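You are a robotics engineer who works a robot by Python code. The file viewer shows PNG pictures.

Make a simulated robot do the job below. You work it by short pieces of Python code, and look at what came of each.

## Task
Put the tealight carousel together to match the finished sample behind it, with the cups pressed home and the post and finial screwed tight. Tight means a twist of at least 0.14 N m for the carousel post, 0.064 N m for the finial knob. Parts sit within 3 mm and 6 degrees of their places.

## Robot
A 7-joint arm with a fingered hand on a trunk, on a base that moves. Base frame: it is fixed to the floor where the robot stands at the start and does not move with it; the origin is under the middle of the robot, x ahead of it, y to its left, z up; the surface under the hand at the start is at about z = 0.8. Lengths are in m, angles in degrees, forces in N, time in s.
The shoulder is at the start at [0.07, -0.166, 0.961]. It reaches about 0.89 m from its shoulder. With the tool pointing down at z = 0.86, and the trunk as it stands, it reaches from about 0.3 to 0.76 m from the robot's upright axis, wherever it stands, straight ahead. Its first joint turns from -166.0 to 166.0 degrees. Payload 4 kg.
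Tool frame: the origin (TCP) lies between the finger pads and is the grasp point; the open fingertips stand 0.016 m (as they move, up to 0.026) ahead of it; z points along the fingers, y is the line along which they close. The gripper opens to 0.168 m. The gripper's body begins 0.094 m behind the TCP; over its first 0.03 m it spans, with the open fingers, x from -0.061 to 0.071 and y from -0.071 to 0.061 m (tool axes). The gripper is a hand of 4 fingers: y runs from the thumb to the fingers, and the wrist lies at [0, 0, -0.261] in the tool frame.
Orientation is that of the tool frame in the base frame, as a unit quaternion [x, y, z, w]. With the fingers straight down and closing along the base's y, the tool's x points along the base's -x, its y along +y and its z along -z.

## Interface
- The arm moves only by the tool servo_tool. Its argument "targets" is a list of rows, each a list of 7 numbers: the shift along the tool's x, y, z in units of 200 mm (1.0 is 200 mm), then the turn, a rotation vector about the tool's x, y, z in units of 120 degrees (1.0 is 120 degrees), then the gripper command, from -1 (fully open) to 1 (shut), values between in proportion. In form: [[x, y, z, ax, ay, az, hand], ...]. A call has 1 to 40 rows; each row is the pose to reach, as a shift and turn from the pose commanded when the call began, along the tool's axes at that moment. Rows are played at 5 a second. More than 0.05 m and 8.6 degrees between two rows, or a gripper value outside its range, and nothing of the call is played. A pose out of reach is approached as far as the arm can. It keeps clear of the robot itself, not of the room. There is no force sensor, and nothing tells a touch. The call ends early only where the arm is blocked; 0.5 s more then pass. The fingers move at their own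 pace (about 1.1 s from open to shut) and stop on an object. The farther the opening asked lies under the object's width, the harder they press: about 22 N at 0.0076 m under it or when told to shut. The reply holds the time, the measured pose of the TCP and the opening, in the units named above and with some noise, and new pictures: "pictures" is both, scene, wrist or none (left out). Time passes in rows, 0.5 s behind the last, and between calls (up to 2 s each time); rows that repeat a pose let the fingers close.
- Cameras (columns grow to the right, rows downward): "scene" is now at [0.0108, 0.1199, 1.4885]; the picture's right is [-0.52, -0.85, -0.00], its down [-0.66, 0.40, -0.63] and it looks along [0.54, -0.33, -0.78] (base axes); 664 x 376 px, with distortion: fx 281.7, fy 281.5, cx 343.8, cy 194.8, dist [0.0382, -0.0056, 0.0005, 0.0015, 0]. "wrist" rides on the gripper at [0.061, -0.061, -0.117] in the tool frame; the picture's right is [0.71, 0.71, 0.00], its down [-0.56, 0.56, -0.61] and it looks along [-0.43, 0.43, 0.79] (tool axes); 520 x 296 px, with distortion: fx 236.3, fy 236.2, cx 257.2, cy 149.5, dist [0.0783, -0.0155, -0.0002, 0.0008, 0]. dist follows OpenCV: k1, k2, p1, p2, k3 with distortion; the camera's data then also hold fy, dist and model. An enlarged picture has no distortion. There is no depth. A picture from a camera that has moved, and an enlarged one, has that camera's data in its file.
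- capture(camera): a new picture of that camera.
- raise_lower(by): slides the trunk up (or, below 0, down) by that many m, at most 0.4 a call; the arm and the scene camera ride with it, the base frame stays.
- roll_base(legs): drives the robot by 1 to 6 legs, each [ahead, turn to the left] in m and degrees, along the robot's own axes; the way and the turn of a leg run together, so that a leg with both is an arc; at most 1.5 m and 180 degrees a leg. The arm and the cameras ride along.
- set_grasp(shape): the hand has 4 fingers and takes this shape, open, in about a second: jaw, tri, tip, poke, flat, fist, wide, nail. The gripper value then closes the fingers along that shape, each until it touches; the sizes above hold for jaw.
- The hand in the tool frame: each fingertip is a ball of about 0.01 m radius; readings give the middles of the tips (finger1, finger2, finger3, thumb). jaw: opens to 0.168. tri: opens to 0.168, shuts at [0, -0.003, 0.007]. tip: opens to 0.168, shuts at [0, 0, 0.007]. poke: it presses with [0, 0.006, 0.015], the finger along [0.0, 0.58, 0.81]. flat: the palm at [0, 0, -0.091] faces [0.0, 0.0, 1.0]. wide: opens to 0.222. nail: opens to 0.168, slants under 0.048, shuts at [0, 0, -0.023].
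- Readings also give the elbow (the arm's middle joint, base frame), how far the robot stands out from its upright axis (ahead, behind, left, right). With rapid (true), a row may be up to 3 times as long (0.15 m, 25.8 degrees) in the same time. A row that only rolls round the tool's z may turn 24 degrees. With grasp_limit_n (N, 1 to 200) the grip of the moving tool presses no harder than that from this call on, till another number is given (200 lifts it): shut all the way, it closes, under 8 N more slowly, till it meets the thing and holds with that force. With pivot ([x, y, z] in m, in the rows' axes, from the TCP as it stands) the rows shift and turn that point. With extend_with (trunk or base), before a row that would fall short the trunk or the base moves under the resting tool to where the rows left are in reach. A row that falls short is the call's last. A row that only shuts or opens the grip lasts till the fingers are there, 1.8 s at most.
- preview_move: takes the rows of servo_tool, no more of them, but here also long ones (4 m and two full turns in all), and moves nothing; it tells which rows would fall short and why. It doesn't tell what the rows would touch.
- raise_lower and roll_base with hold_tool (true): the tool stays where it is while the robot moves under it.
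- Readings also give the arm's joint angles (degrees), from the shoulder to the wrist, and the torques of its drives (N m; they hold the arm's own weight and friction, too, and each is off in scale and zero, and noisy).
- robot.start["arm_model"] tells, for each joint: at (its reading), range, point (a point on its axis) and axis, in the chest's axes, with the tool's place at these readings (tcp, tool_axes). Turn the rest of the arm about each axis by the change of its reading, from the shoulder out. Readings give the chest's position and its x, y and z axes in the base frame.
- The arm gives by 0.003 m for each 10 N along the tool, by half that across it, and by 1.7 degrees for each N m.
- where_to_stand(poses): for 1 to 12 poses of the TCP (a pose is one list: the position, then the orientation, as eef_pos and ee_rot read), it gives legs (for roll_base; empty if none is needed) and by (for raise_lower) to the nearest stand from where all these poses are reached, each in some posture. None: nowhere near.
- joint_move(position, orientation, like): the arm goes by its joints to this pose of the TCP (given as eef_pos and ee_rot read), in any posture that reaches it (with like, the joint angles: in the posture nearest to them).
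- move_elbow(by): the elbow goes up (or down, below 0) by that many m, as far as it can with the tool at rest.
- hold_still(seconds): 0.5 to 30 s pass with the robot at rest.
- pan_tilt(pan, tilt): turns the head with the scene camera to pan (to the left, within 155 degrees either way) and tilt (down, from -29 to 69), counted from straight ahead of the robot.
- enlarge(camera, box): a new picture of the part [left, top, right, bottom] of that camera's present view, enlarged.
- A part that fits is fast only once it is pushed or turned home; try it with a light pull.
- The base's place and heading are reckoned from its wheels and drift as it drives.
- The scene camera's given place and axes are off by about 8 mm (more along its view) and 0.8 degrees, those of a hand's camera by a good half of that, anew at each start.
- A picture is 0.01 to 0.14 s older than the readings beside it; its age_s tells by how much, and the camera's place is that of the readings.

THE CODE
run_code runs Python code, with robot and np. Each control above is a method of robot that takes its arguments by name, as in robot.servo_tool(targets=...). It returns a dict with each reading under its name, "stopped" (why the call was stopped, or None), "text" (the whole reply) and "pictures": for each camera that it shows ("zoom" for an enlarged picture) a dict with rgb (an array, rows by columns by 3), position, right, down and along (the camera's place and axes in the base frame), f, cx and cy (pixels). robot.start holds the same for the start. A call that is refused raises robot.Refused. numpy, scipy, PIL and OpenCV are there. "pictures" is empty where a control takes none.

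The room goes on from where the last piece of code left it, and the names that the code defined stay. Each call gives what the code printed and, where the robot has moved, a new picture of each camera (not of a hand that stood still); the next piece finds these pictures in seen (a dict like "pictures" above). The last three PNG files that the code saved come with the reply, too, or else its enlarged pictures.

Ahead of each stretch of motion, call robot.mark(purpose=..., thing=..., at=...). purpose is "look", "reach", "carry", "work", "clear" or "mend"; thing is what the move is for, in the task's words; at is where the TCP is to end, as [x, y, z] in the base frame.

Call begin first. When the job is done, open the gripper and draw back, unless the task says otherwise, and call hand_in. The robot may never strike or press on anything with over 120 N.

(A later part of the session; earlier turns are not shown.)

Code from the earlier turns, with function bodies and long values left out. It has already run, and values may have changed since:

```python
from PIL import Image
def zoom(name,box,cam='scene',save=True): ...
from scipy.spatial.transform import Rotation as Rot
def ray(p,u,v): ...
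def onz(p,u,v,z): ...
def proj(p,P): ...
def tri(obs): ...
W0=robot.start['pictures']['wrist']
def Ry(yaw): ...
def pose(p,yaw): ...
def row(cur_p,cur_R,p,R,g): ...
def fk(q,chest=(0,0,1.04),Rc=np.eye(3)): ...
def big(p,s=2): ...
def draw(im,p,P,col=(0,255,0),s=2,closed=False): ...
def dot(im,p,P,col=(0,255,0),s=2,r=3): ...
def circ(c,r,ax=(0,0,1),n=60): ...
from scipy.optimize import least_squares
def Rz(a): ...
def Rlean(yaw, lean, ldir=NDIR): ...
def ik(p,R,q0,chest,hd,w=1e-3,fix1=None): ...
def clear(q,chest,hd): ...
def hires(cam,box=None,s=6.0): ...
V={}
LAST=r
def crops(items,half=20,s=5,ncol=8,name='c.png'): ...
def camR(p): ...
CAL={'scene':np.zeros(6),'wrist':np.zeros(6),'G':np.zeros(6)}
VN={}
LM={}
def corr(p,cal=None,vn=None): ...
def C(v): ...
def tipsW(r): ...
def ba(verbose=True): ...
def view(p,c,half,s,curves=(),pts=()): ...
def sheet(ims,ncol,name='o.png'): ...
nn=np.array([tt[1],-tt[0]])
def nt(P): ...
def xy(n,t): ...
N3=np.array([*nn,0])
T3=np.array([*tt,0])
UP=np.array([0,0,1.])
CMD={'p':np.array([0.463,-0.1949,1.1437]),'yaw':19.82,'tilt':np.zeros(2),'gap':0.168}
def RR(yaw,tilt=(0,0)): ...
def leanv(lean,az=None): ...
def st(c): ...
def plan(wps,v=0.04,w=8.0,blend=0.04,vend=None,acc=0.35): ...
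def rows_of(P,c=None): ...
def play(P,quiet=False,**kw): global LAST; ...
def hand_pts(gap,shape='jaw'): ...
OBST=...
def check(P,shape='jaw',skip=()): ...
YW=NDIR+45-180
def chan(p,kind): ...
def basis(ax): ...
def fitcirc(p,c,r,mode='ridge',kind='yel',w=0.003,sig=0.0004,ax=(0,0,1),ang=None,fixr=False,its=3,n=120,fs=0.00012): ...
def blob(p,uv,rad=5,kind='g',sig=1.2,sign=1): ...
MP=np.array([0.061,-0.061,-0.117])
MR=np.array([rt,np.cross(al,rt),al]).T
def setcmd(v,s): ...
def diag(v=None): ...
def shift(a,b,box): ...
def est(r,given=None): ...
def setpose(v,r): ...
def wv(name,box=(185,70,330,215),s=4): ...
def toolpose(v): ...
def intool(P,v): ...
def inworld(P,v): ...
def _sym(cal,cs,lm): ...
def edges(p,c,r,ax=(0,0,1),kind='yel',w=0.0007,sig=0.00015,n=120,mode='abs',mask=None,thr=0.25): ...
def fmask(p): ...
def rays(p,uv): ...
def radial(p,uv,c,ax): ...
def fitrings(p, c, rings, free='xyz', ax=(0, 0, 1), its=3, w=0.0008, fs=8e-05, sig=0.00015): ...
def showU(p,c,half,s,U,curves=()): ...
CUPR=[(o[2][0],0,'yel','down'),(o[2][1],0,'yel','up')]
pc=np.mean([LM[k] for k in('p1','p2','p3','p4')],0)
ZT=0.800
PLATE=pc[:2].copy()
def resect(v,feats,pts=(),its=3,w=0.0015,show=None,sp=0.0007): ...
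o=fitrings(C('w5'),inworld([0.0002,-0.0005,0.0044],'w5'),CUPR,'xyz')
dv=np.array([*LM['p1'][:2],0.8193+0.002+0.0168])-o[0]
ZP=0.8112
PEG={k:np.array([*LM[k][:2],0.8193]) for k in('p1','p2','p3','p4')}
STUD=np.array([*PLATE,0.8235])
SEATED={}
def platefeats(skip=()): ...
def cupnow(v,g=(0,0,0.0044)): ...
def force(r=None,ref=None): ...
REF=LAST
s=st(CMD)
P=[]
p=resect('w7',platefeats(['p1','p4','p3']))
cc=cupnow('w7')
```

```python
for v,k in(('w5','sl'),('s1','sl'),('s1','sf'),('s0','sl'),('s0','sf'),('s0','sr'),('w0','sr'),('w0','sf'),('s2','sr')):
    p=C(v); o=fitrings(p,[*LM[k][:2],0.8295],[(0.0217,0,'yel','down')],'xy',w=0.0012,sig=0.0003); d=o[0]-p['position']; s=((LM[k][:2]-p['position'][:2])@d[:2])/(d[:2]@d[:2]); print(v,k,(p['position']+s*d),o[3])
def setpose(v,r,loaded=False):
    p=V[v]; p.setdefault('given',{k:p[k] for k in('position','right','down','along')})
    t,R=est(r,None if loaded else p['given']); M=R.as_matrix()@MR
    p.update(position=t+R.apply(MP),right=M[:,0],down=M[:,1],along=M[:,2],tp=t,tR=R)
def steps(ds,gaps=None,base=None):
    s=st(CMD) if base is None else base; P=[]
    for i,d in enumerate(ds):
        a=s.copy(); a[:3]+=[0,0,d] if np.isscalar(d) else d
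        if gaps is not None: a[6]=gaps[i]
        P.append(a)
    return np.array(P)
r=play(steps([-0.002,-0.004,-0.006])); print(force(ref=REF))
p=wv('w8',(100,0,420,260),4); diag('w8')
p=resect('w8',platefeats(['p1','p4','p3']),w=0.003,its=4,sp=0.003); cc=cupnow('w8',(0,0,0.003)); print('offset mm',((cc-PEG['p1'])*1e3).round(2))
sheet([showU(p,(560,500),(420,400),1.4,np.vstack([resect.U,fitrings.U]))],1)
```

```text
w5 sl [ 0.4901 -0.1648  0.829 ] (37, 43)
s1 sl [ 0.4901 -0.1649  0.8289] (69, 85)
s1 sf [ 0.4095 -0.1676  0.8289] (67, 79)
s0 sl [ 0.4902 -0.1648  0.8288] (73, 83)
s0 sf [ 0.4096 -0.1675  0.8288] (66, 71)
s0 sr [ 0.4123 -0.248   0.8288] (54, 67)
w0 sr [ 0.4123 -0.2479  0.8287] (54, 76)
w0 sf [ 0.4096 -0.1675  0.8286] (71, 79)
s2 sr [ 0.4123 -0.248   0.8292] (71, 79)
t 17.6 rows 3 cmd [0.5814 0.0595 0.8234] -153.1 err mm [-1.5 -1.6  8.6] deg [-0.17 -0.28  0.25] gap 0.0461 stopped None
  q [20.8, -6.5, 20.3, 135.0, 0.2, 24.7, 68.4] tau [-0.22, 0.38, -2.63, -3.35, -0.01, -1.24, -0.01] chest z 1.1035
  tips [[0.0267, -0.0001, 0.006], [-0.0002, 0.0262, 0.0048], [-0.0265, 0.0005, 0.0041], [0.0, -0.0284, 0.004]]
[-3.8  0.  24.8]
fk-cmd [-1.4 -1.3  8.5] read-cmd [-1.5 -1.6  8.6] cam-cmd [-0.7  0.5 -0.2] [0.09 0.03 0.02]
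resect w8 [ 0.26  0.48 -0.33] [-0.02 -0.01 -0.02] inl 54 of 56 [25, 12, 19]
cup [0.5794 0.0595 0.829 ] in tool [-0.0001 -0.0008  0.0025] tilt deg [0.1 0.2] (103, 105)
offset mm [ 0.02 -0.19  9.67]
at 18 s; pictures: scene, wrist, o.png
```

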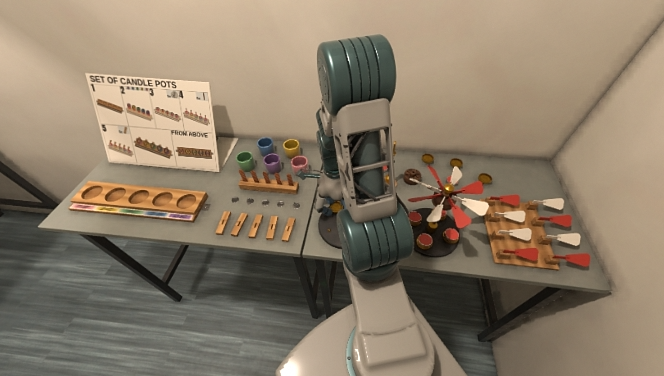

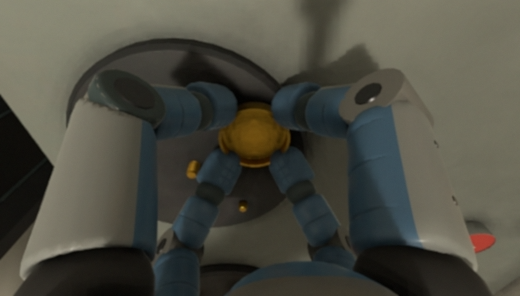

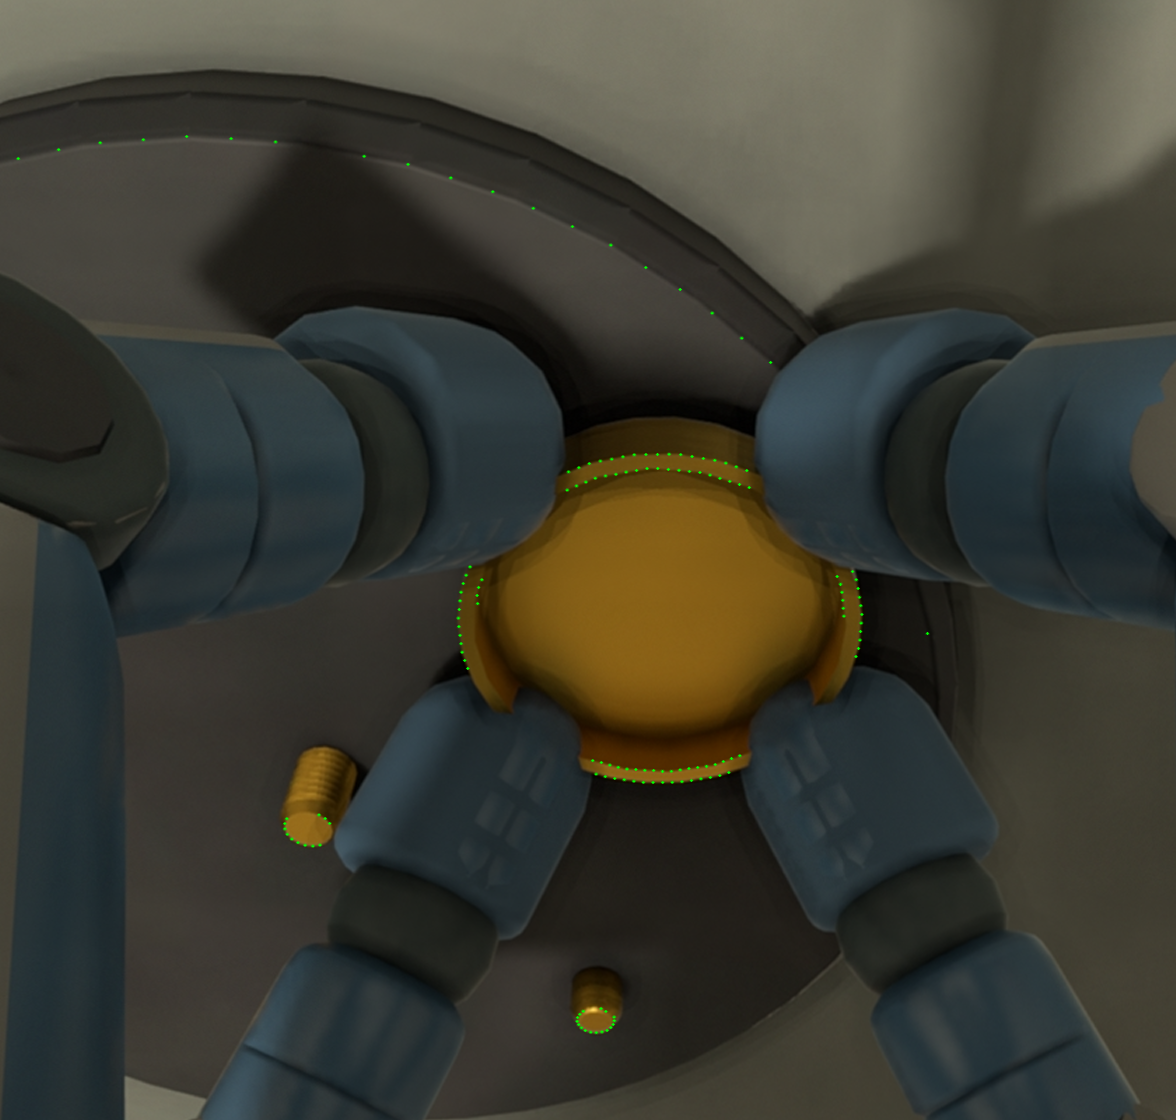

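```python
robot.mark(purpose='work',thing='cup (light pull)',at=[0.5814,0.0595,0.8354])
r=play(steps([0.005,0.009,0.011,0.012])); print(force(ref=REF))
p=wv('w9',(100,0,420,260),4); diag('w9')
p=resect('w9',platefeats(['p1','p4','p3']),w=0.002,its=4,sp=0.002); cc=cupnow('w9',(0,0,0.004)); print('offset mm',((cc-PEG['p1'])*1e3).round(2))
sheet([showU(p,(560,500),(420,400),1.0,np.vstack([resect.U,fitrings.U]))],1)
```

```text
t 18.5 rows 4 cmd [0.5814 0.0595 0.8354] -153.1 err mm [-1.6 -0.4 -2.1] deg [-0.25  0.06  0.14] gap 0.0461 stopped None
  q [20.7, -6.4, 19.5, 135.1, 0.2, 25.5, 68.4] tau [-0.05, 0.43, -9.81, -7.85, 0.13, -0.47, 0.0] chest z 1.1028
  tips [[0.0267, -0.0001, 0.006], [-0.0002, 0.0262, 0.0048], [-0.027, -0.0001, 0.0048], [0.0, -0.0284, 0.004]]
[-3.5  0.4 -2.5]
fk-cmd [-1.  -0.4 -1.5] read-cmd [-1.6 -0.4 -2.1] cam-cmd [-0.9  0.4 -0.8] [0.04 0.05 0.03]
resect w9 [ 0.19 -0.49 -0.23] [-0.   -0.01  0.  ] inl 56 of 58 [26, 13, 19]
cup [0.5794 0.0595 0.829 ] in tool [-0.     -0.0008  0.004 ] tilt deg [0.1 0.2] (101, 104)
offset mm [ 0.02 -0.23  9.67]
at 19 s; pictures: scene, wrist, o.png
```

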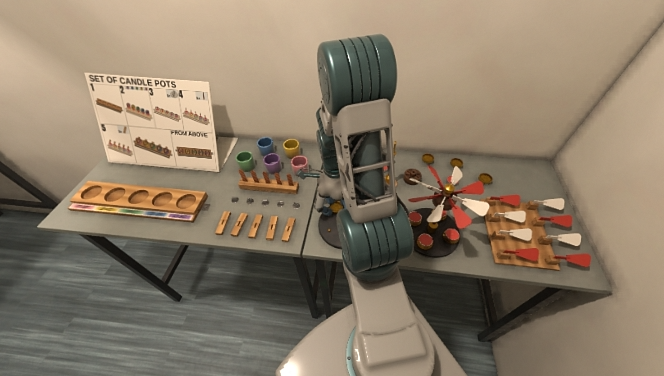

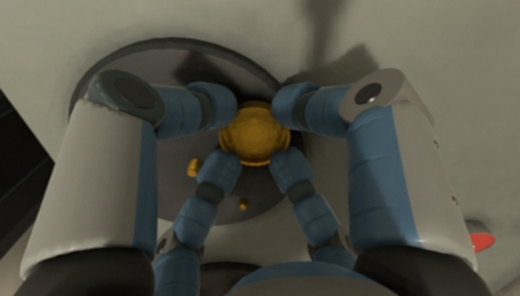

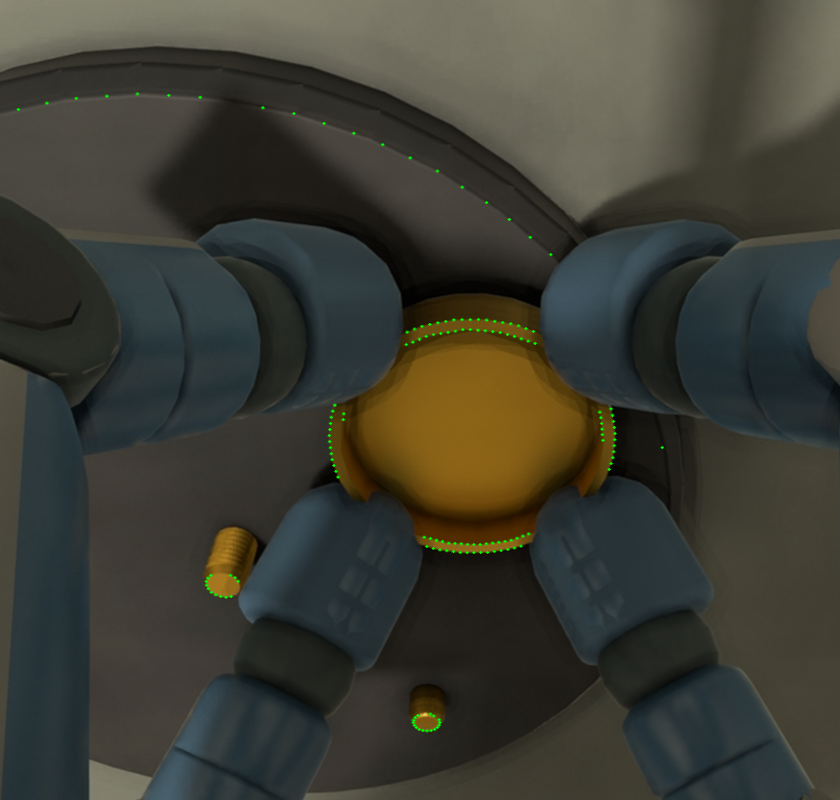

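```python
SEATED['p1']=np.array([*PEG['p1'][:2],0.8289])
def toolcam(p):
    c=CAL['wrist']; R=MR@Rot.from_rotvec(c[3:]).as_matrix(); q=dict(p); q.update(position=MP+MR@c[:3],right=R[:,0],down=R[:,1],along=R[:,2]); return q
def onplane(p,u,v,n,d):
    o,dd=ray(p,u,v); n=np.array(n,float); return o+dd*(d-o@n)/(dd@n)
for nm,p,a,b in(('open',W0,(428,69),(64,65)),('0.057',V['w2'],(1135,255),(347,258)),('0.035',V['w5'],(1214,368),(298,372))):
    q=toolcam(p); print(nm,onplane(q,*a,[0,1,0],-0.0095),onplane(q,*b,[1,0,0],0.0095))
q=toolcam(V['w2'])
print('disc edge',[onplane(q,*a,[0,1,0],-0.0095) for a in((1240,195),(1190,178),(1045,300),(1200,285))])
print('far knuckle discs',onplane(q,455,748,[0,1,0],-0.0095),onplane(q,1047,742,[1,0,0],0.0095))
print('prox link outer',onplane(q,1297,320,[0,1,0],0.0),onplane(q,175,290,[1,0,0],0.0))
L=C('s1L');Rr=C('s1R');s1=C('s1');s2=C('s2')
L=corr(V['s1L'],CAL,VN['s1']);Rr=corr(V['s1R'],CAL,VN['s1'])
print('back',nt([onz(L,850,66,ZT),onz(s1,0,77,ZT),onz(s1,130,87,ZT),onz(s1,380,108,ZT),onz(s1,620,125,ZT),onz(s2,400,97,ZT),onz(s2,832,128,ZT)]).T)
print('wall floor',nt([onz(L,40,359,0),onz(L,195,375,0)]).T,'front left',nt(onz(L,153,427,ZT)))
print('right wall floor',nt([onz(Rr,60,565,0),onz(Rr,82,690,0)]).T,'right edge',nt([onz(Rr,524,358,ZT),onz(Rr,442,170,ZT)]).T)
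print('corner on t=-0.512',nt(onplane(s2,936,2,T3,-0.512)),nt(onplane(s2,838,130,T3,-0.512)))
print('w2 edge',nt([onz(C('w2'),1247,5,ZT),onz(C('w2'),1192,170,ZT),onz(C('w2'),1040,592,ZT),onz(C('w2'),1012,680,ZT)]).T)
for k in('c2','c3','c4','t1','t2','t3','t4','fin','hub','post'): print(k,nt(LM[k]))
```

```text
open [ 0.0767 -0.0095 -0.0491] [ 0.0095 -0.0794 -0.0494]
0.057 [ 0.0673 -0.0095 -0.0439] [ 0.0095 -0.0676 -0.0434]
0.035 [ 0.0624 -0.0095 -0.0417] [ 0.0095 -0.063  -0.0419]
disc edge [array([ 0.0771, -0.0095, -0.0461]), array([ 0.0759, -0.0095, -0.0385]), array([ 0.0578, -0.0095, -0.0407]), array([ 0.0692, -0.0095, -0.0538])]
far knuckle discs [-0.0683 -0.0095 -0.0438] [ 0.0095  0.0689 -0.0434]
prox link outer [ 0.074   0.     -0.0544] [-0.     -0.0771 -0.0506]
back [[ 0.8484  0.8522  0.8523  0.8507  0.8523  0.8508  0.8533]
 [ 0.7674  0.4082  0.3209  0.156   0.0018 -0.2462 -0.5037]]
wall floor [[0.858  0.8591]
 [2.502  2.2139]] front left [0.3712 1.1345]
right wall floor [[ 0.4154  0.2833]
 [-0.5161 -0.5159]] right edge [[ 0.3712  0.5123]
 [-0.5007 -0.5035]]
corner on t=-0.512 [ 0.8589 -0.512 ] [ 0.8586 -0.512 ]
w2 edge [[ 0.8534  0.8548  0.8552  0.8575]
 [ 0.2272  0.1801 -0.0326 -0.1104]]
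c2 [ 0.8045 -0.065 ]
c3 [ 0.7913 -0.1655]
c4 [ 0.7254 -0.2528]
t1 [0.817  0.2401]
t2 [0.8127 0.1204]
t3 [0.7415 0.0983]
t4 [ 0.7046 -0.1428]
fin [0.8    0.1754]
hub [ 0.7056 -0.0069]
post [0.6715 0.0755]
at 19 s; pictures: none, as the robot has not moved
```

```python
WALLN=0.861
def hand_pts(gap,shape='jaw'):
    r=gap/2+0.01; out=[]
    kn=np.interp(gap,[0,0.035,0.057,0.168],[0.054,0.063,0.0675,0.078]); kz=np.interp(gap,[0,0.035,0.057,0.168],[-0.039,-0.042,-0.0437,-0.049])
    for i,d in enumerate(([1,0],[0,1],[-1,0],[0,-1])):
        d=np.array(d); poly=np.array([[*(d*0.04),-0.1],[*(d*kn),kz],[*(d*r),0.0065]])
        if shape!='jaw' and i%2==0: poly=np.array(IDLE)*[*d,1]
        for a,b,r0,r1 in((0,1,0.014,0.014),(1,2,0.013,0.0103)):
            out+=[[*(poly[a]+(poly[b]-poly[a])*u),r0+(r1-r0)*u] for u in np.linspace(0,1,6)]
    for z in(-0.106,-0.12,-0.135):
        out+=[[0.043*np.cos(a),0.043*np.sin(a),z,0.015] for a in np.linspace(0,2*np.pi,24,endpoint=False)]
    out+=[[0.061,-0.061,-0.117,0.018],[0.061,-0.061,-0.135,0.018],[0,0,-0.18,0.04],[0,0,-0.22,0.05],[0,0,-0.261,0.055],[0,0,-0.11,0.019]]
    return np.array(out)
IDLE=[[0.04,0.04,-0.1],[0.09,0.09,-0.06],[0.124,0.124,-0.02]]
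OBST['post']=(LM['post'][:2].copy(),0.009,0.8,0.995)
def tcp_for(c,zball,tilt,yaw=None):
    # TCP such that the middle of the four fingertips lies at (c, zball)
    return np.array([c[0],c[1],zball])-RR(YW if yaw is None else yaw,tilt).apply([0,0,0.0065])
tl=leanv(9); g2=tcp_for(LM['c2'][:2]-nn*0.002,0.8148,tl); print(g2)
hov=g2+[0,0,0.05]-N3*0.004
P0=steps([-0.0005,0.0],[0.046,0.056])
keep=dict(CMD); CMD.update(gap=0.056)
P=plan([dict(d=[0,0,0.07],blend=0.04),dict(p=[0.61,-0.03,1.04],blend=0.07),dict(p=[0.70,-0.23,1.05],tilt=tl*0.7,blend=0.07),dict(p=hov+[-0.004,0,0.06],tilt=tl,gap=0.053,blend=0.04),dict(p=hov)])
CMD.update(keep); P=np.vstack([P0,P]); check(P); print(robot.preview_move(targets=rows_of(P))['text'])
robot.mark(purpose='reach',thing='second cup',at=[float(x) for x in g2])
r=play(P)
p=wv('w10',(160,20,520,260),3); diag('w10')
o=fitrings(p,fitcirc(p,LM['c2'],0.0209,fixr=True)[0],CUPR,'xy'); print(o,o[0]-LM['c2'])
Image.fromarray(p['rgb']).save('a.png')
```

```text
[ 0.7418 -0.3104  0.8212]
rows 20 {'wall': (0.0098, 19), 'table': (0.0181, 0), 'post': (0.0319, 12)}
every row is in reach
fingertips at the last pose, as now bent (base frame): [[0.762, -0.298, 0.869], [0.749, -0.333, 0.869], [0.714, -0.323, 0.863], [0.725, -0.285, 0.863]]
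t 23.5 rows 20 cmd [ 0.738  -0.3091  0.8712] -153.1 err mm [-1.2  0.3 -0.2] deg [0.08 0.13 0.22] gap 0.0533 stopped None
  q [48.0, 4.0, 49.1, 72.3, -3.3, 50.0, 33.5] tau [-0.2, 0.09, -14.55, -9.03, -0.03, -0.26, 0.05] chest z 1.1027
  tips [[0.0359, 0.0002, 0.0075], [0.0001, 0.0365, 0.0071], [-0.0355, 0.0007, 0.006], [0.0003, -0.0368, 0.006]]
fk-cmd [-1.6 -0.1 -0.1] read-cmd [-1.2  0.3 -0.2] cam-cmd [ 0.5 -0.2  0.6] [0.03 0.   0.  ]
(array([ 0.7445, -0.3117,  0.8168]), array([0., 0., 1.]), array([0.0218, 0.02  ]), (213, 225)) [-0.0002 -0.0004  0.    ]
at 23 s; pictures: scene, wrist, a.png
```

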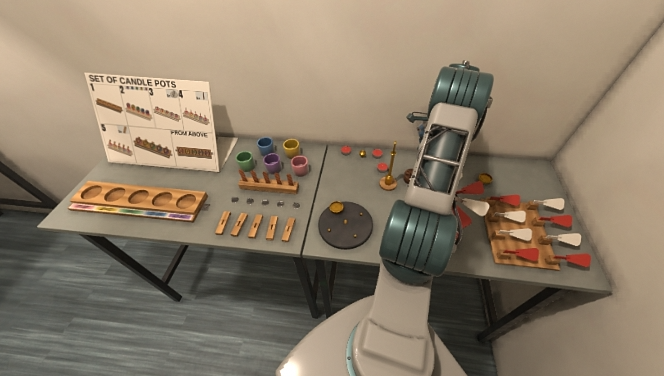

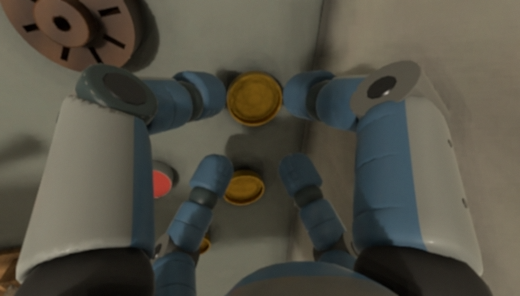

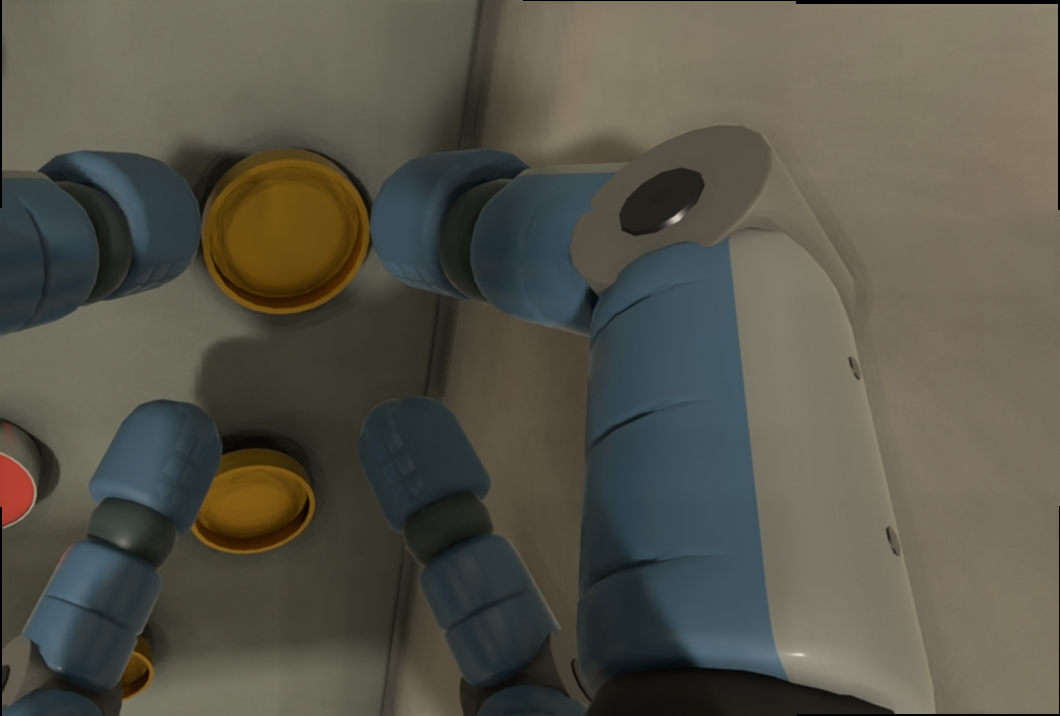

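```python
def sv(name,box,s=6):
    V[name]=hires('scene',list(box),s); VN[name]=VN['s1'].copy(); return C(name)
p=sv('s3',(312,190,380,255)); p=resect('s3',platefeats(),w=0.001); o=fitrings(p,SEATED['p1'],CUPR,'xy',sig=0.0003); print('cup1 from head',o[0]-SEATED['p1'],o[3])
def cmderr(v): return toolpose(v)[0]-V[v]['cmd'][:3]
c=fitrings(C('w10'),LM['c2'],CUPR,'xy')[0]; e=cmderr('w10'); print(e)
g2=tcp_for(c[:2]-nn*0.002,0.8148,tl)-e
P=plan([dict(p=g2+[0,0,0.015],blend=0.01),dict(p=g2)],v=0.02)
b=P[-1].copy(); P=np.vstack([P,steps([N3*0.001,N3*0.002,N3*0.002,N3*0.002],[0.049,0.045,0.041,0.035],b)]); check(P)
robot.mark(purpose='reach',thing='second cup',at=[float(x) for x in P[-1][:3]])
r=play(P)
p=wv('w11'); diag('w11')
def cupnow(v,g=(0,0,0.0044),ax=(0,0,1)):
    p=C(v); c,_,_=fitcirc(p,inworld(g,v),0.0209,fixr=True,w=0.002,ax=ax); o=fitrings(p,c,CUPR,'xyzt',ax=ax,its=4)
    print('cup',o[0],'in tool',intool(o[0],v),'axis deg',np.degrees(o[1][:2]).round(1),o[3]); cupnow.ax=o[1]; return o[0]
cc=cupnow('w11',intool(c,'w11'))
sheet([showU(p,cc,250,1.6,fitrings.U),view('s3',STUD,200,2)],2)
```

```text
resect s3 [ 1.19 -1.16 -0.86] [0.08 0.04 0.01] inl 185 of 190 [115, 16, 20, 20, 19]
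cup1 from head [ 0.0002 -0.0002  0.    ] (184, 194)
[-0.0012  0.0001  0.0001]
rows 9 {'wall': (0.0037, 6), 'table': (0.0004, 4)}
t 26.0 rows 9 cmd [ 0.7447 -0.3115  0.8211] -153.1 err mm [-0.4 -1.5 -0.3] deg [0.08 0.12 0.11] gap 0.0474 stopped None
  q [47.8, 4.1, 56.7, 68.9, -3.1, 45.8, 33.2] tau [0.15, 0.51, -14.83, -8.36, -0.14, -0.27, 0.0] chest z 1.1027
  tips [[0.0267, 0.0, 0.0047], [-0.0007, 0.0274, 0.0043], [-0.0285, -0.0003, 0.0043], [-0.0008, -0.028, 0.0038]]
fk-cmd [-1.  -0.8  0.5] read-cmd [-0.4 -1.5 -0.3] cam-cmd [0.  0.8 0.2] [0.01 0.06 0.01]
cup [ 0.7445 -0.3126  0.8171] in tool [-0.0001  0.0001  0.0043] axis deg [0.1 0. ] (113, 114)
at 26 s; pictures: scene, wrist, o.png
```

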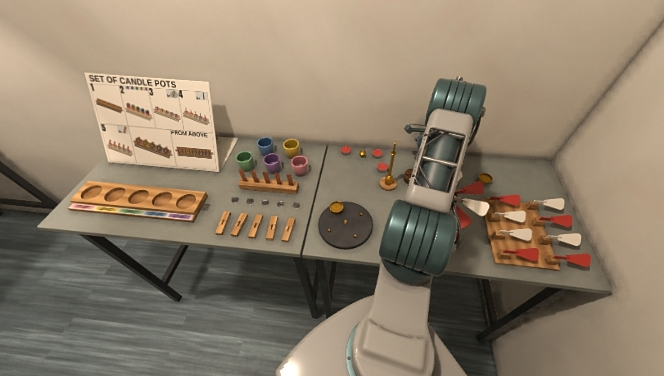

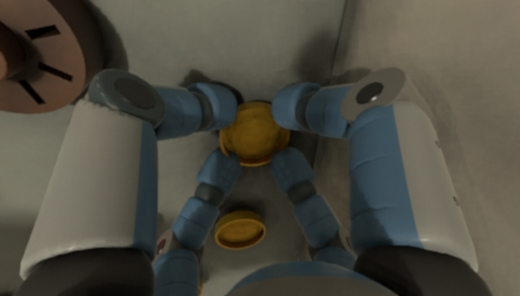

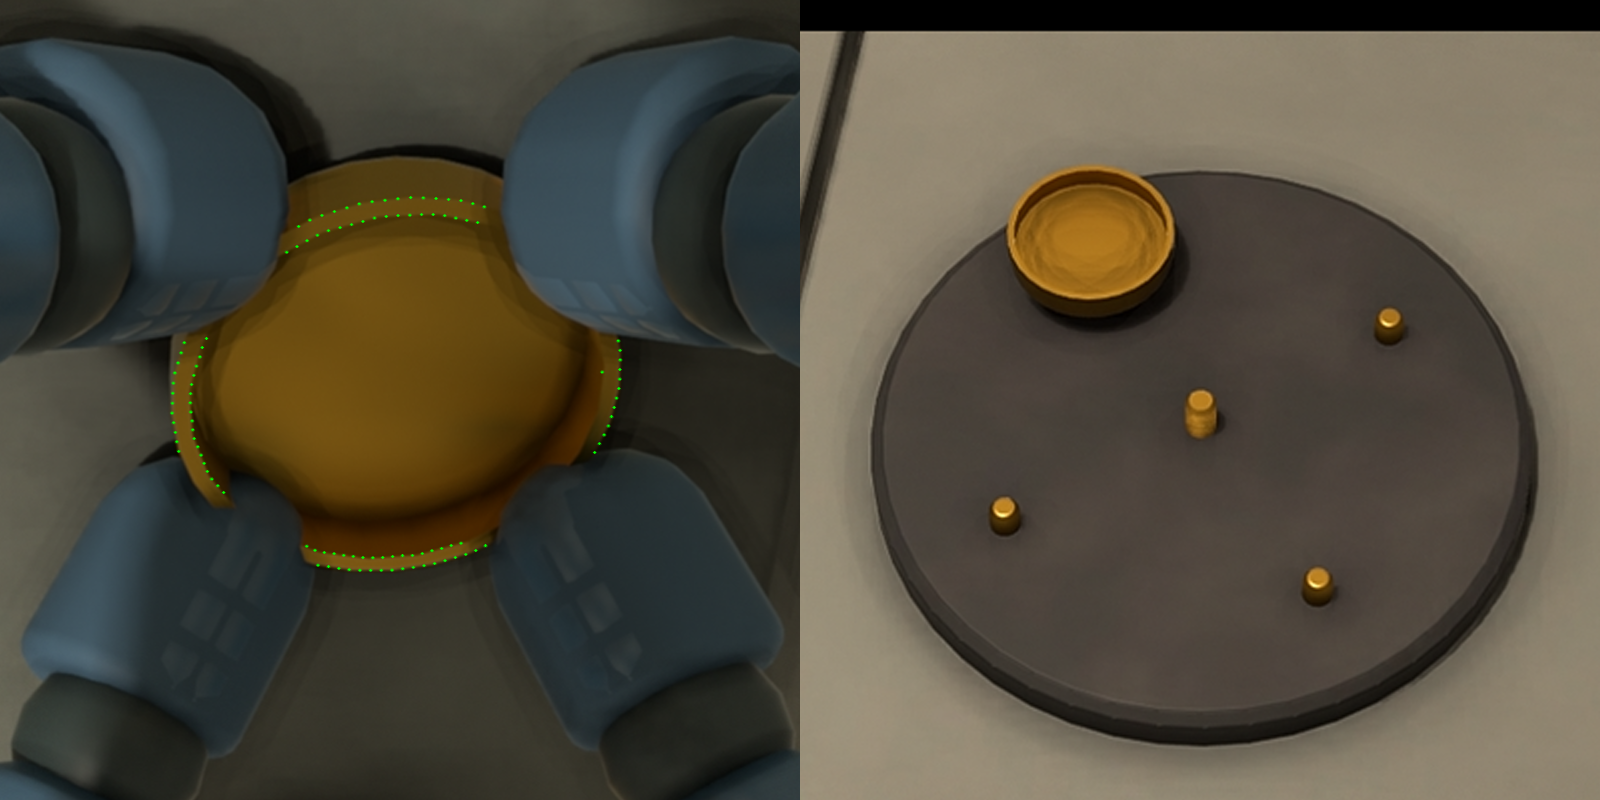

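```python
ERRP=np.array([-0.0013,-0.0003,-0.0006])
cin=intool(cc,'w11')
def tcp_place(target,cin,tilt=None,yaw=None,err=None):
    R=RR(CMD['yaw'] if yaw is None else yaw,CMD['tilt'] if tilt is None else tilt)
    return np.array(target)-R.apply(cin)-(ERRP if err is None else err)
h=tcp_place([*PEG['p2'][:2],0.8193+0.0177+0.004],cin)
P=plan([dict(d=np.array([0,0,0.10])-N3*0.012,blend=0.05),dict(p=[0.70,-0.225,1.055],blend=0.07),dict(p=[0.60,-0.05,1.045],blend=0.07),dict(p=h+[0,0,0.07],blend=0.04),dict(p=h,v=0.025)])
check(P); print(robot.preview_move(targets=rows_of(P))['text'])
robot.mark(purpose='carry',thing='second cup',at=[float(x) for x in h])
r=play(P); REF=LAST
def atplate(v,k,g,skip,ax=(0,0,1),loaded=False):
    p=wv(v,(100,0,420,260),4); diag(v)
    F=platefeats(skip)+[(c,r,kd,m) for c in SEATED.values() for r,_,kd,m in CUPR]
    p=resect(v,F,w=0.002 if not loaded else 0.003,its=4,sp=0.001 if not loaded else 0.003); cc=cupnow(v,g,ax); print('offset mm',((cc-PEG[k])*1e3).round(2),'cmderr',(cmderr(v)*1e3).round(1))
    sheet([showU(p,(620,500),(600,480),1.0,np.vstack([resect.U,fitrings.U]))],1); return cc
cc=atplate('w12','p2',cin,['p2'])
```

```text
rows 19 {'wall': (0.0055, 0), 'table': (0.0058, 0), 'sample': (0.0427, 13), 'post': (0.0359, 8)}
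every row is in reach
fingertips at the last pose, as now bent (base frame): [[0.569, -0.001, 0.845], [0.557, -0.037, 0.845], [0.52, -0.026, 0.839], [0.533, 0.012, 0.838]]
t 30.5 rows 19 cmd [ 0.5452 -0.0123  0.8458] -153.1 err mm [-1.6 -1.6 -0.2] deg [-0.25  0.04  0.09] gap 0.0361 stopped None
  q [53.1, -48.7, 11.9, 145.4, 5.4, 15.3, 76.7] tau [0.2, -0.01, -6.98, -4.96, 0.05, -0.24, 0.0] chest z 1.1026
  tips [[0.0274, -0.0006, 0.0064], [0.0004, 0.0269, 0.0072], [-0.026, 0.0005, 0.0063], [0.0002, -0.0273, 0.0056]]
fk-cmd [-2.7 -2.9 -1.7] read-cmd [-1.6 -1.6 -0.2] cam-cmd [-0.4 -0.8  0.3] [ 0.06  0.03 -0.03]
resect w12 [ 0.1   1.27 -0.21] [-0.01  0.03  0.05] inl 91 of 95 [26, 20, 13, 0, 21, 15]
cup [ 0.5428 -0.0153  0.8404] in tool [-0.0013  0.001   0.0044] axis deg [-0.3  0.7] (38, 72)
offset mm [-1.66 -2.33 21.09] cmderr [-2.3 -1.3 -1.1]
at 31 s; pictures: scene, wrist, o.png
```

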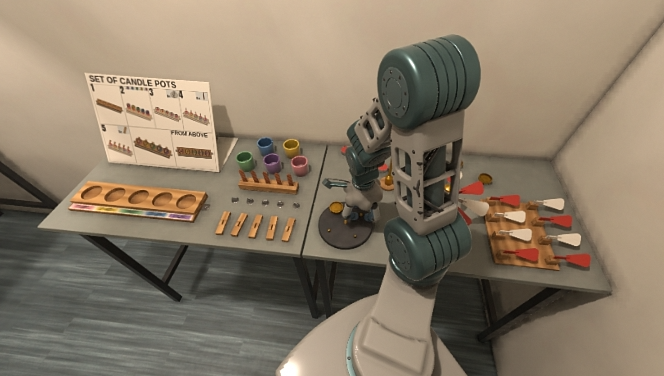

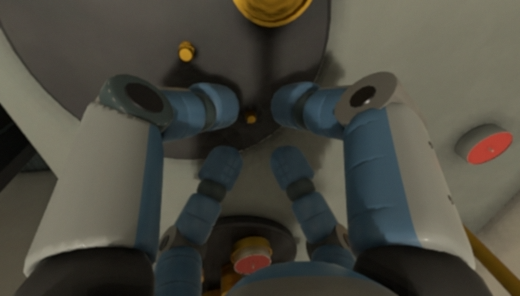

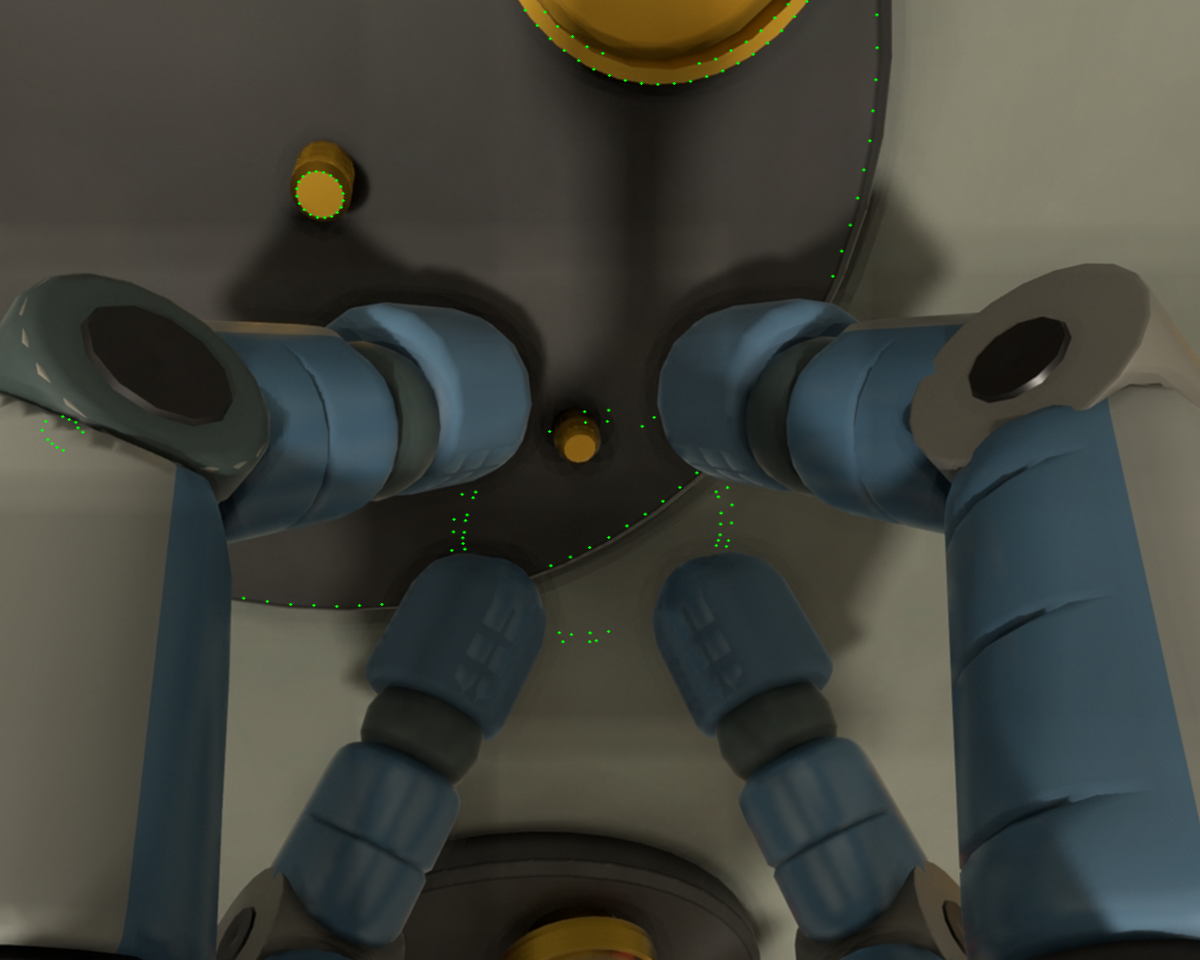

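```python
p=sv('s4',(300,120,560,280),4); Image.fromarray(p['rgb']).save('a.png')
p=wv('w12b',(0,0,520,296),2.5); Image.fromarray(p['rgb']).save('b.png')
```

```text
at 31 s; pictures: a.png, b.png
```

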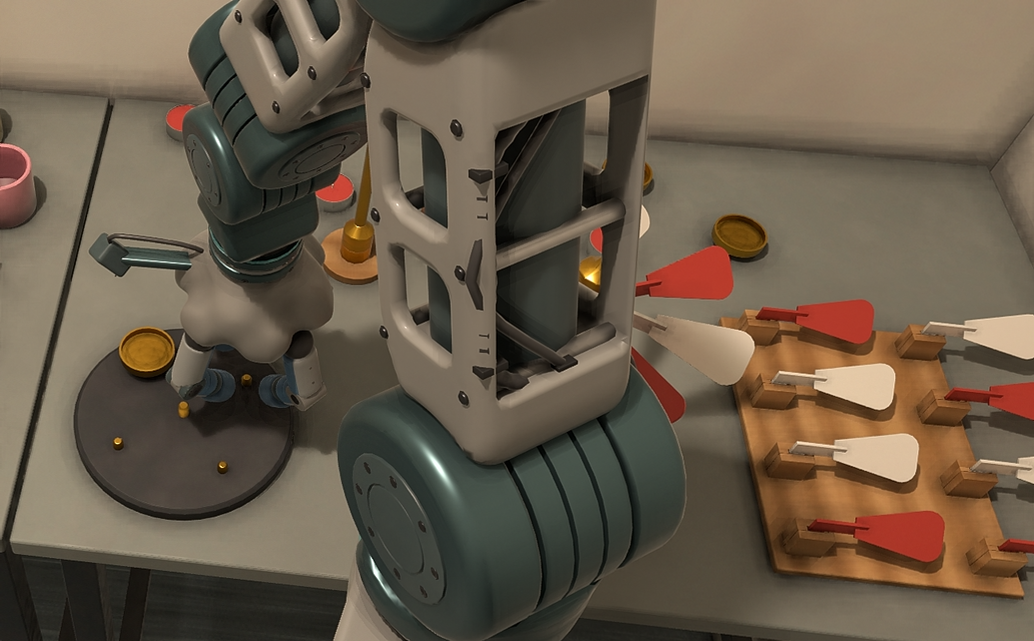

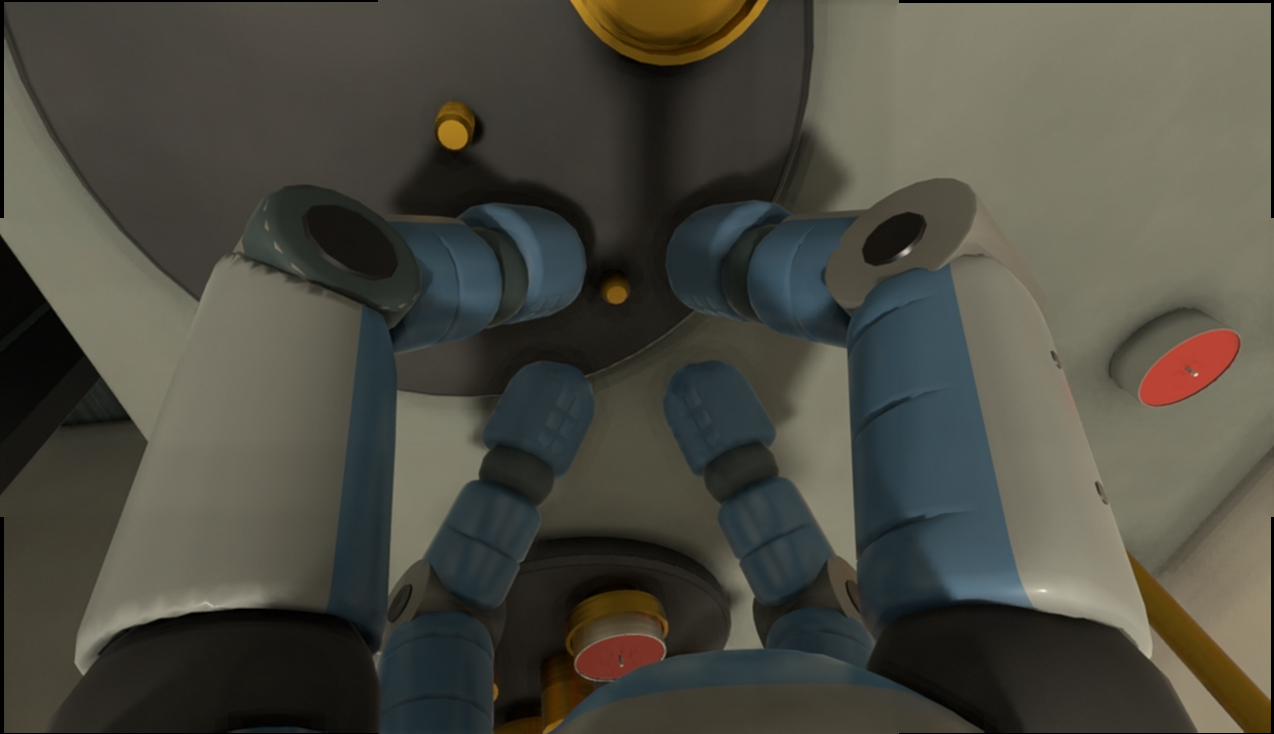

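```python
P=plan([dict(d=[0.003,0,0.08],blend=0.04),dict(p=[0.60,-0.06,1.04],tilt=tl*0.4,gap=0.056,blend=0.07),dict(p=[0.69,-0.24,1.045],tilt=[0,0],blend=0.06),dict(p=[0.70,-0.30,0.99])])
check(P)
robot.mark(purpose='mend',thing='second cup',at=[0.70,-0.30,0.99])
r=play(P)
p=wv('w13',(0,0,520,296),2.5); diag('w13'); Image.fromarray(p['rgb']).save('b.png')
```

```text
rows 14 {'wall': (0.0409, 13), 'table': (0.0304, 0), 'sample': (0.039, 4), 'post': (0.031, 7)}
t 33.8 rows 14 cmd [ 0.7  -0.3   0.99] -153.1 err mm [-0.5  0.3 -1.3] deg [-0.14  0.08  0.14] gap 0.0563 stopped None
  q [65.4, -19.7, 43.4, 57.7, 1.0, 78.9, 36.3] tau [0.35, -0.1, -14.21, -9.49, -0.01, -0.02, -0.03] chest z 1.1025
  tips [[0.0372, -0.0003, 0.0065], [-0.0005, 0.0371, 0.0056], [-0.038, 0.0006, 0.0059], [0.0002, -0.0372, 0.0068]]
fk-cmd [-0.8 -1.2 -2.2] read-cmd [-0.5  0.3 -1.3] cam-cmd [ 0.   0.3 -0.5] [ 0.07 -0.04 -0.09]
at 34 s; pictures: scene, wrist, b.png
```

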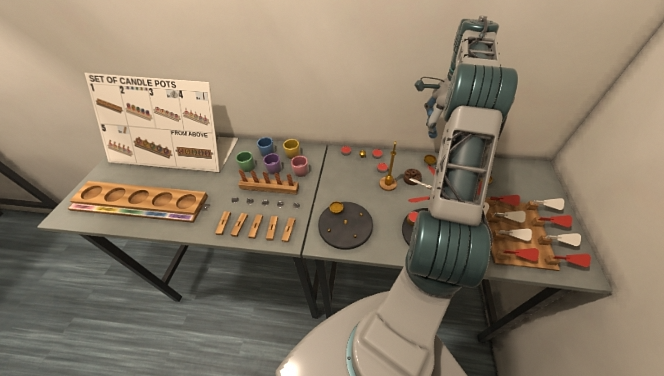

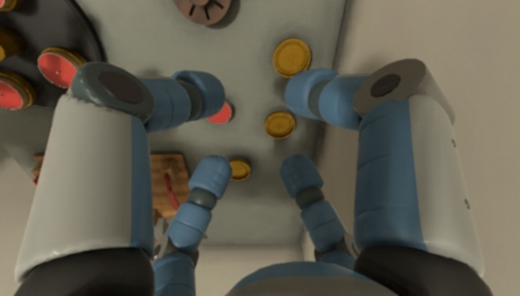

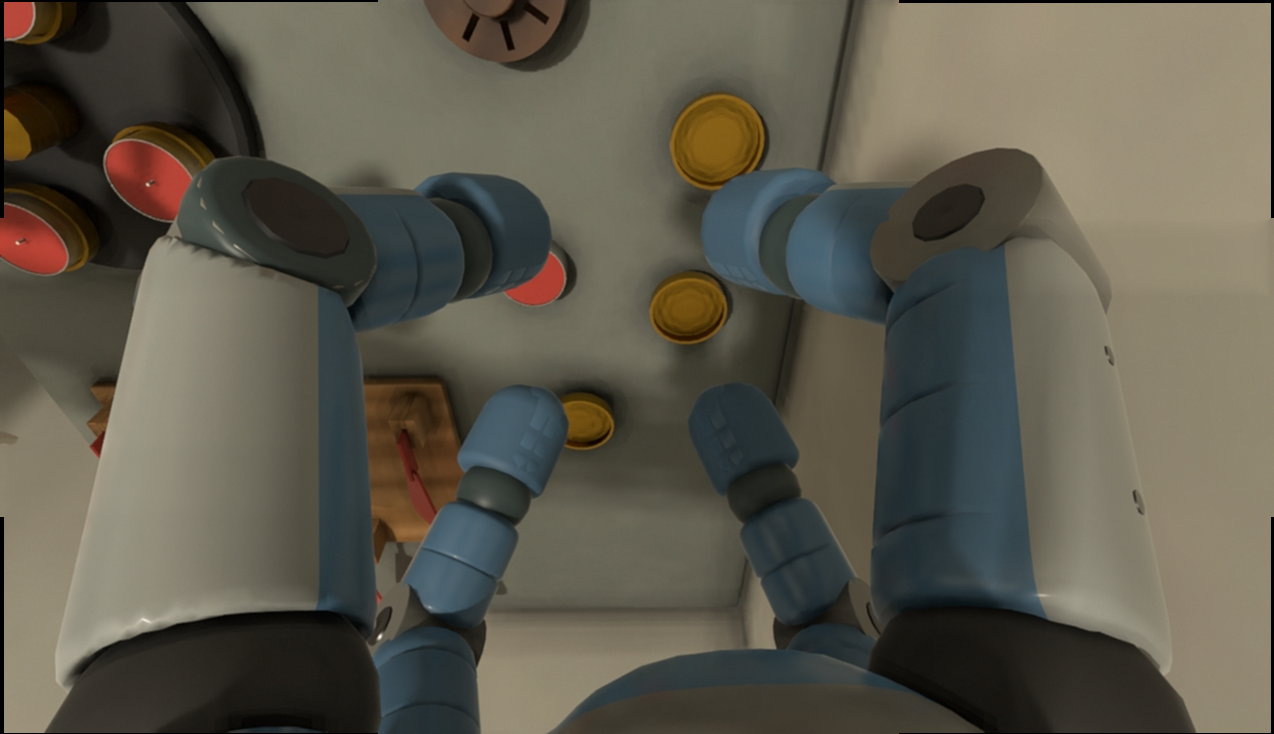

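```python
p=C('w13')
for k,uv in(('c2',(718,142)),('c3',(688,310))):
    o=fitrings(p,fitcirc(p,onz(p,*uv,0.8168),0.0209,fixr=True)[0],CUPR,'xy',sig=0.0002); print(k,o,o[0]-LM[k],nt(o[0]))
    if k=='c2': c=o[0]
print('wall corner',nt(onplane(p,748,645,T3,-0.512)),nt(onplane(p,740,610,T3,-0.512)),'edge',nt([onz(p,852,2,ZT),onz(p,820,165,ZT),onz(p,793,305,ZT),onz(p,776,398,ZT)]).T)
print('gap line',nt([onz(p,862,2,ZT),onz(p,829,165,ZT)]).T)
ERRF=np.array([-0.0008,-0.0004,-0.0005])
g=np.array([*(c[:2]-nn*0.015),0.8187])-ERRF
P=plan([dict(p=g+[0,0,0.06]-N3*0.002,gap=0.067,blend=0.03),dict(p=g,v=0.025)]); check(P)
robot.mark(purpose='mend',thing='second cup',at=[float(x) for x in g])
r=play(P)
p=wv('w14',(185,60,380,215)); diag('w14')
o=fitrings(p,fitcirc(p,c,0.0209,fixr=True)[0],CUPR,'xyz'); print(o,intool(o[0],'w14'),nt(o[0])-nt(toolpose('w14')[0]))
sheet([showU(p,o[0],(380,280),1.4,fitrings.U)],1)
```

```text
c2 (array([ 0.7375, -0.318 ,  0.8168]), array([0., 0., 1.]), array([0.0218, 0.02  ]), (174, 200)) [-0.0071 -0.0067  0.    ] [ 0.7997 -0.0736]
c3 (array([ 0.7004, -0.4035,  0.8168]), array([0., 0., 1.]), array([0.0218, 0.02  ]), (116, 192)) [-0.0006 -0.0007  0.    ] [ 0.791  -0.1664]
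wall corner [ 0.8616 -0.512 ] [ 0.8594 -0.512 ] edge [[ 0.8558  0.8552  0.8548  0.8551]
 [-0.0191 -0.0898 -0.1728 -0.2454]]
gap line [[ 0.8602  0.8598]
 [-0.0191 -0.0898]]
rows 7 {'wall': (0.0132, 6), 'table': (0.0024, 6)}
t 35.6 rows 7 cmd [ 0.724  -0.3129  0.8192] -153.1 err mm [ 0.5 -0.8 -0.9] deg [-0.14  0.08  0.14] gap 0.0664 stopped None
  q [64.2, -17.9, 64.2, 54.4, 0.5, 61.4, 36.2] tau [0.14, -0.5, -15.59, -8.78, -0.09, 0.0, 0.05] chest z 1.1021
  tips [[0.0434, -0.0001, 0.0077], [0.0001, 0.0432, 0.007], [-0.0432, 0.0001, 0.0066], [-0.0006, -0.0428, 0.0074]]
fk-cmd [-1.  -1.9 -1.6] read-cmd [ 0.5 -0.8 -0.9] cam-cmd [-0.6  0.1  0.4] [ 0.01 -0.02 -0.03]
(array([ 0.7377, -0.3181,  0.8169]), array([0., 0., 1.]), array([0.0218, 0.02  ]), (184, 185)) [0.0109 0.0099 0.0012] [0.0147 0.0007]
at 36 s; pictures: scene, wrist, o.png
```

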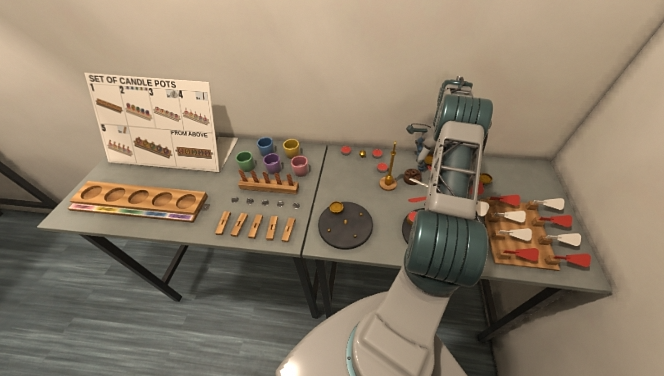

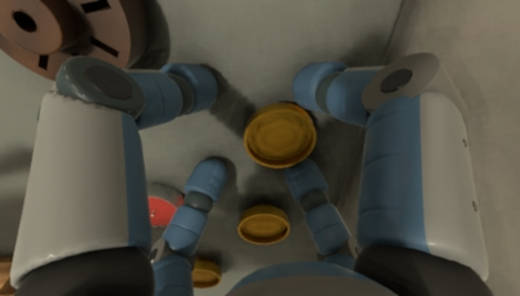

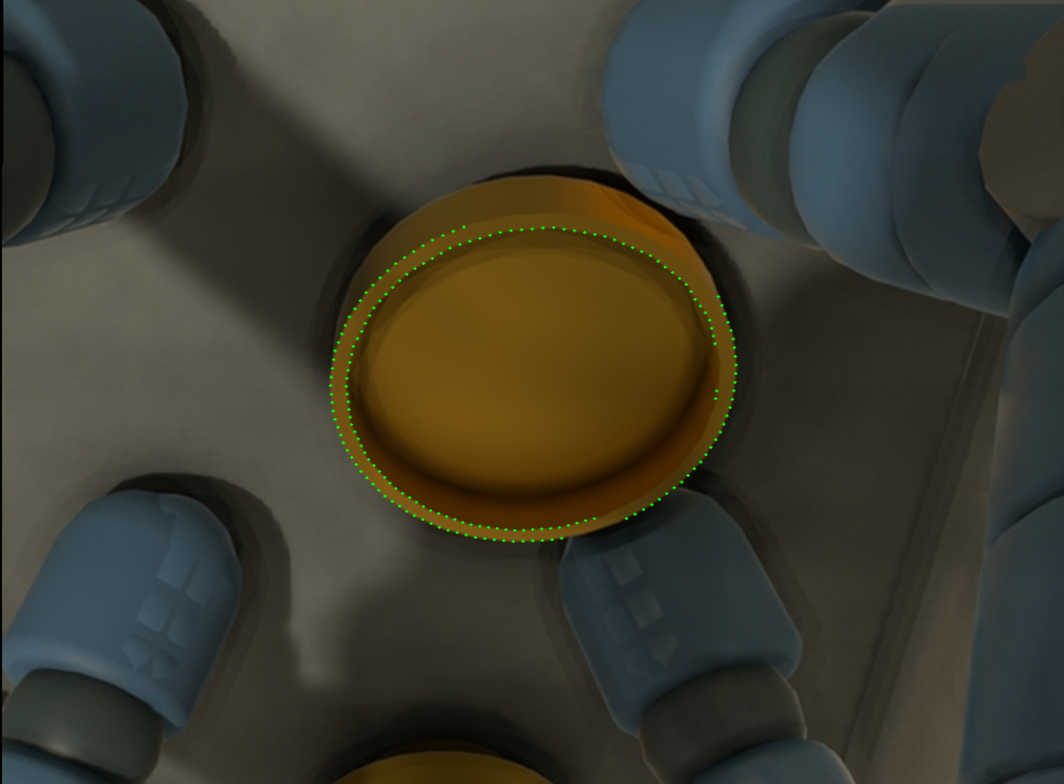

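```python
P=steps([T3*0.0007,T3*0.0007-N3*0.003,T3*0.0007-N3*0.007,T3*0.0007-N3*0.009,T3*0.0007-N3*0.004,T3*0.0007+N3*0.002,T3*0.0007+N3*0.0048],[0.060,0.060,0.060,0.060,0.060,0.060,0.055]); check(P)
robot.mark(purpose='mend',thing='second cup',at=[float(x) for x in P[-1][:3]])
r=play(P)
p=wv('w15'); diag('w15')
o=fitrings(p,fitcirc(p,inworld([0,0,0.0012],'w15'),0.0209,fixr=True,w=0.004)[0],CUPR,'xyzt'); print(o,intool(o[0],'w15'),nt(o[0]),nt(o[0])-nt(toolpose('w15')[0]))
sheet([showU(p,o[0],(280,280),1.4,fitrings.U)],1)
```

```text
rows 7 {'wall': (0.0094, 6), 'table': (0.0024, 6)}
t 37.8 rows 7 cmd [ 0.7288 -0.3138  0.8192] -153.1 err mm [-0.4 -0.8  0.8] deg [-0.14  0.08  0.03] gap 0.0544 stopped None
  q [63.2, -16.8, 65.2, 52.2, 0.5, 62.6, 36.0] tau [-0.39, -0.48, -15.84, -9.0, -0.08, -0.02, 0.05] chest z 1.1021
  tips [[0.0329, -0.0005, 0.0061], [0.0002, 0.0321, 0.0043], [-0.0321, -0.0005, 0.0051], [-0.0002, -0.0356, 0.0059]]
fk-cmd [-1.1 -1.3 -0.4] read-cmd [-0.4 -0.8  0.8] cam-cmd [-0.4  0.  -1.2] [ 0.05  0.02 -0.1 ]
(array([ 0.728 , -0.3154,  0.8164]), array([ 0.0022, -0.0009,  1.    ]), array([0.0218, 0.02  ]), (192, 197)) [-0.0001  0.0007  0.0024] [ 0.7899 -0.0741] [ 0.0004 -0.0006]
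at 38 s; pictures: scene, wrist, o.png
```

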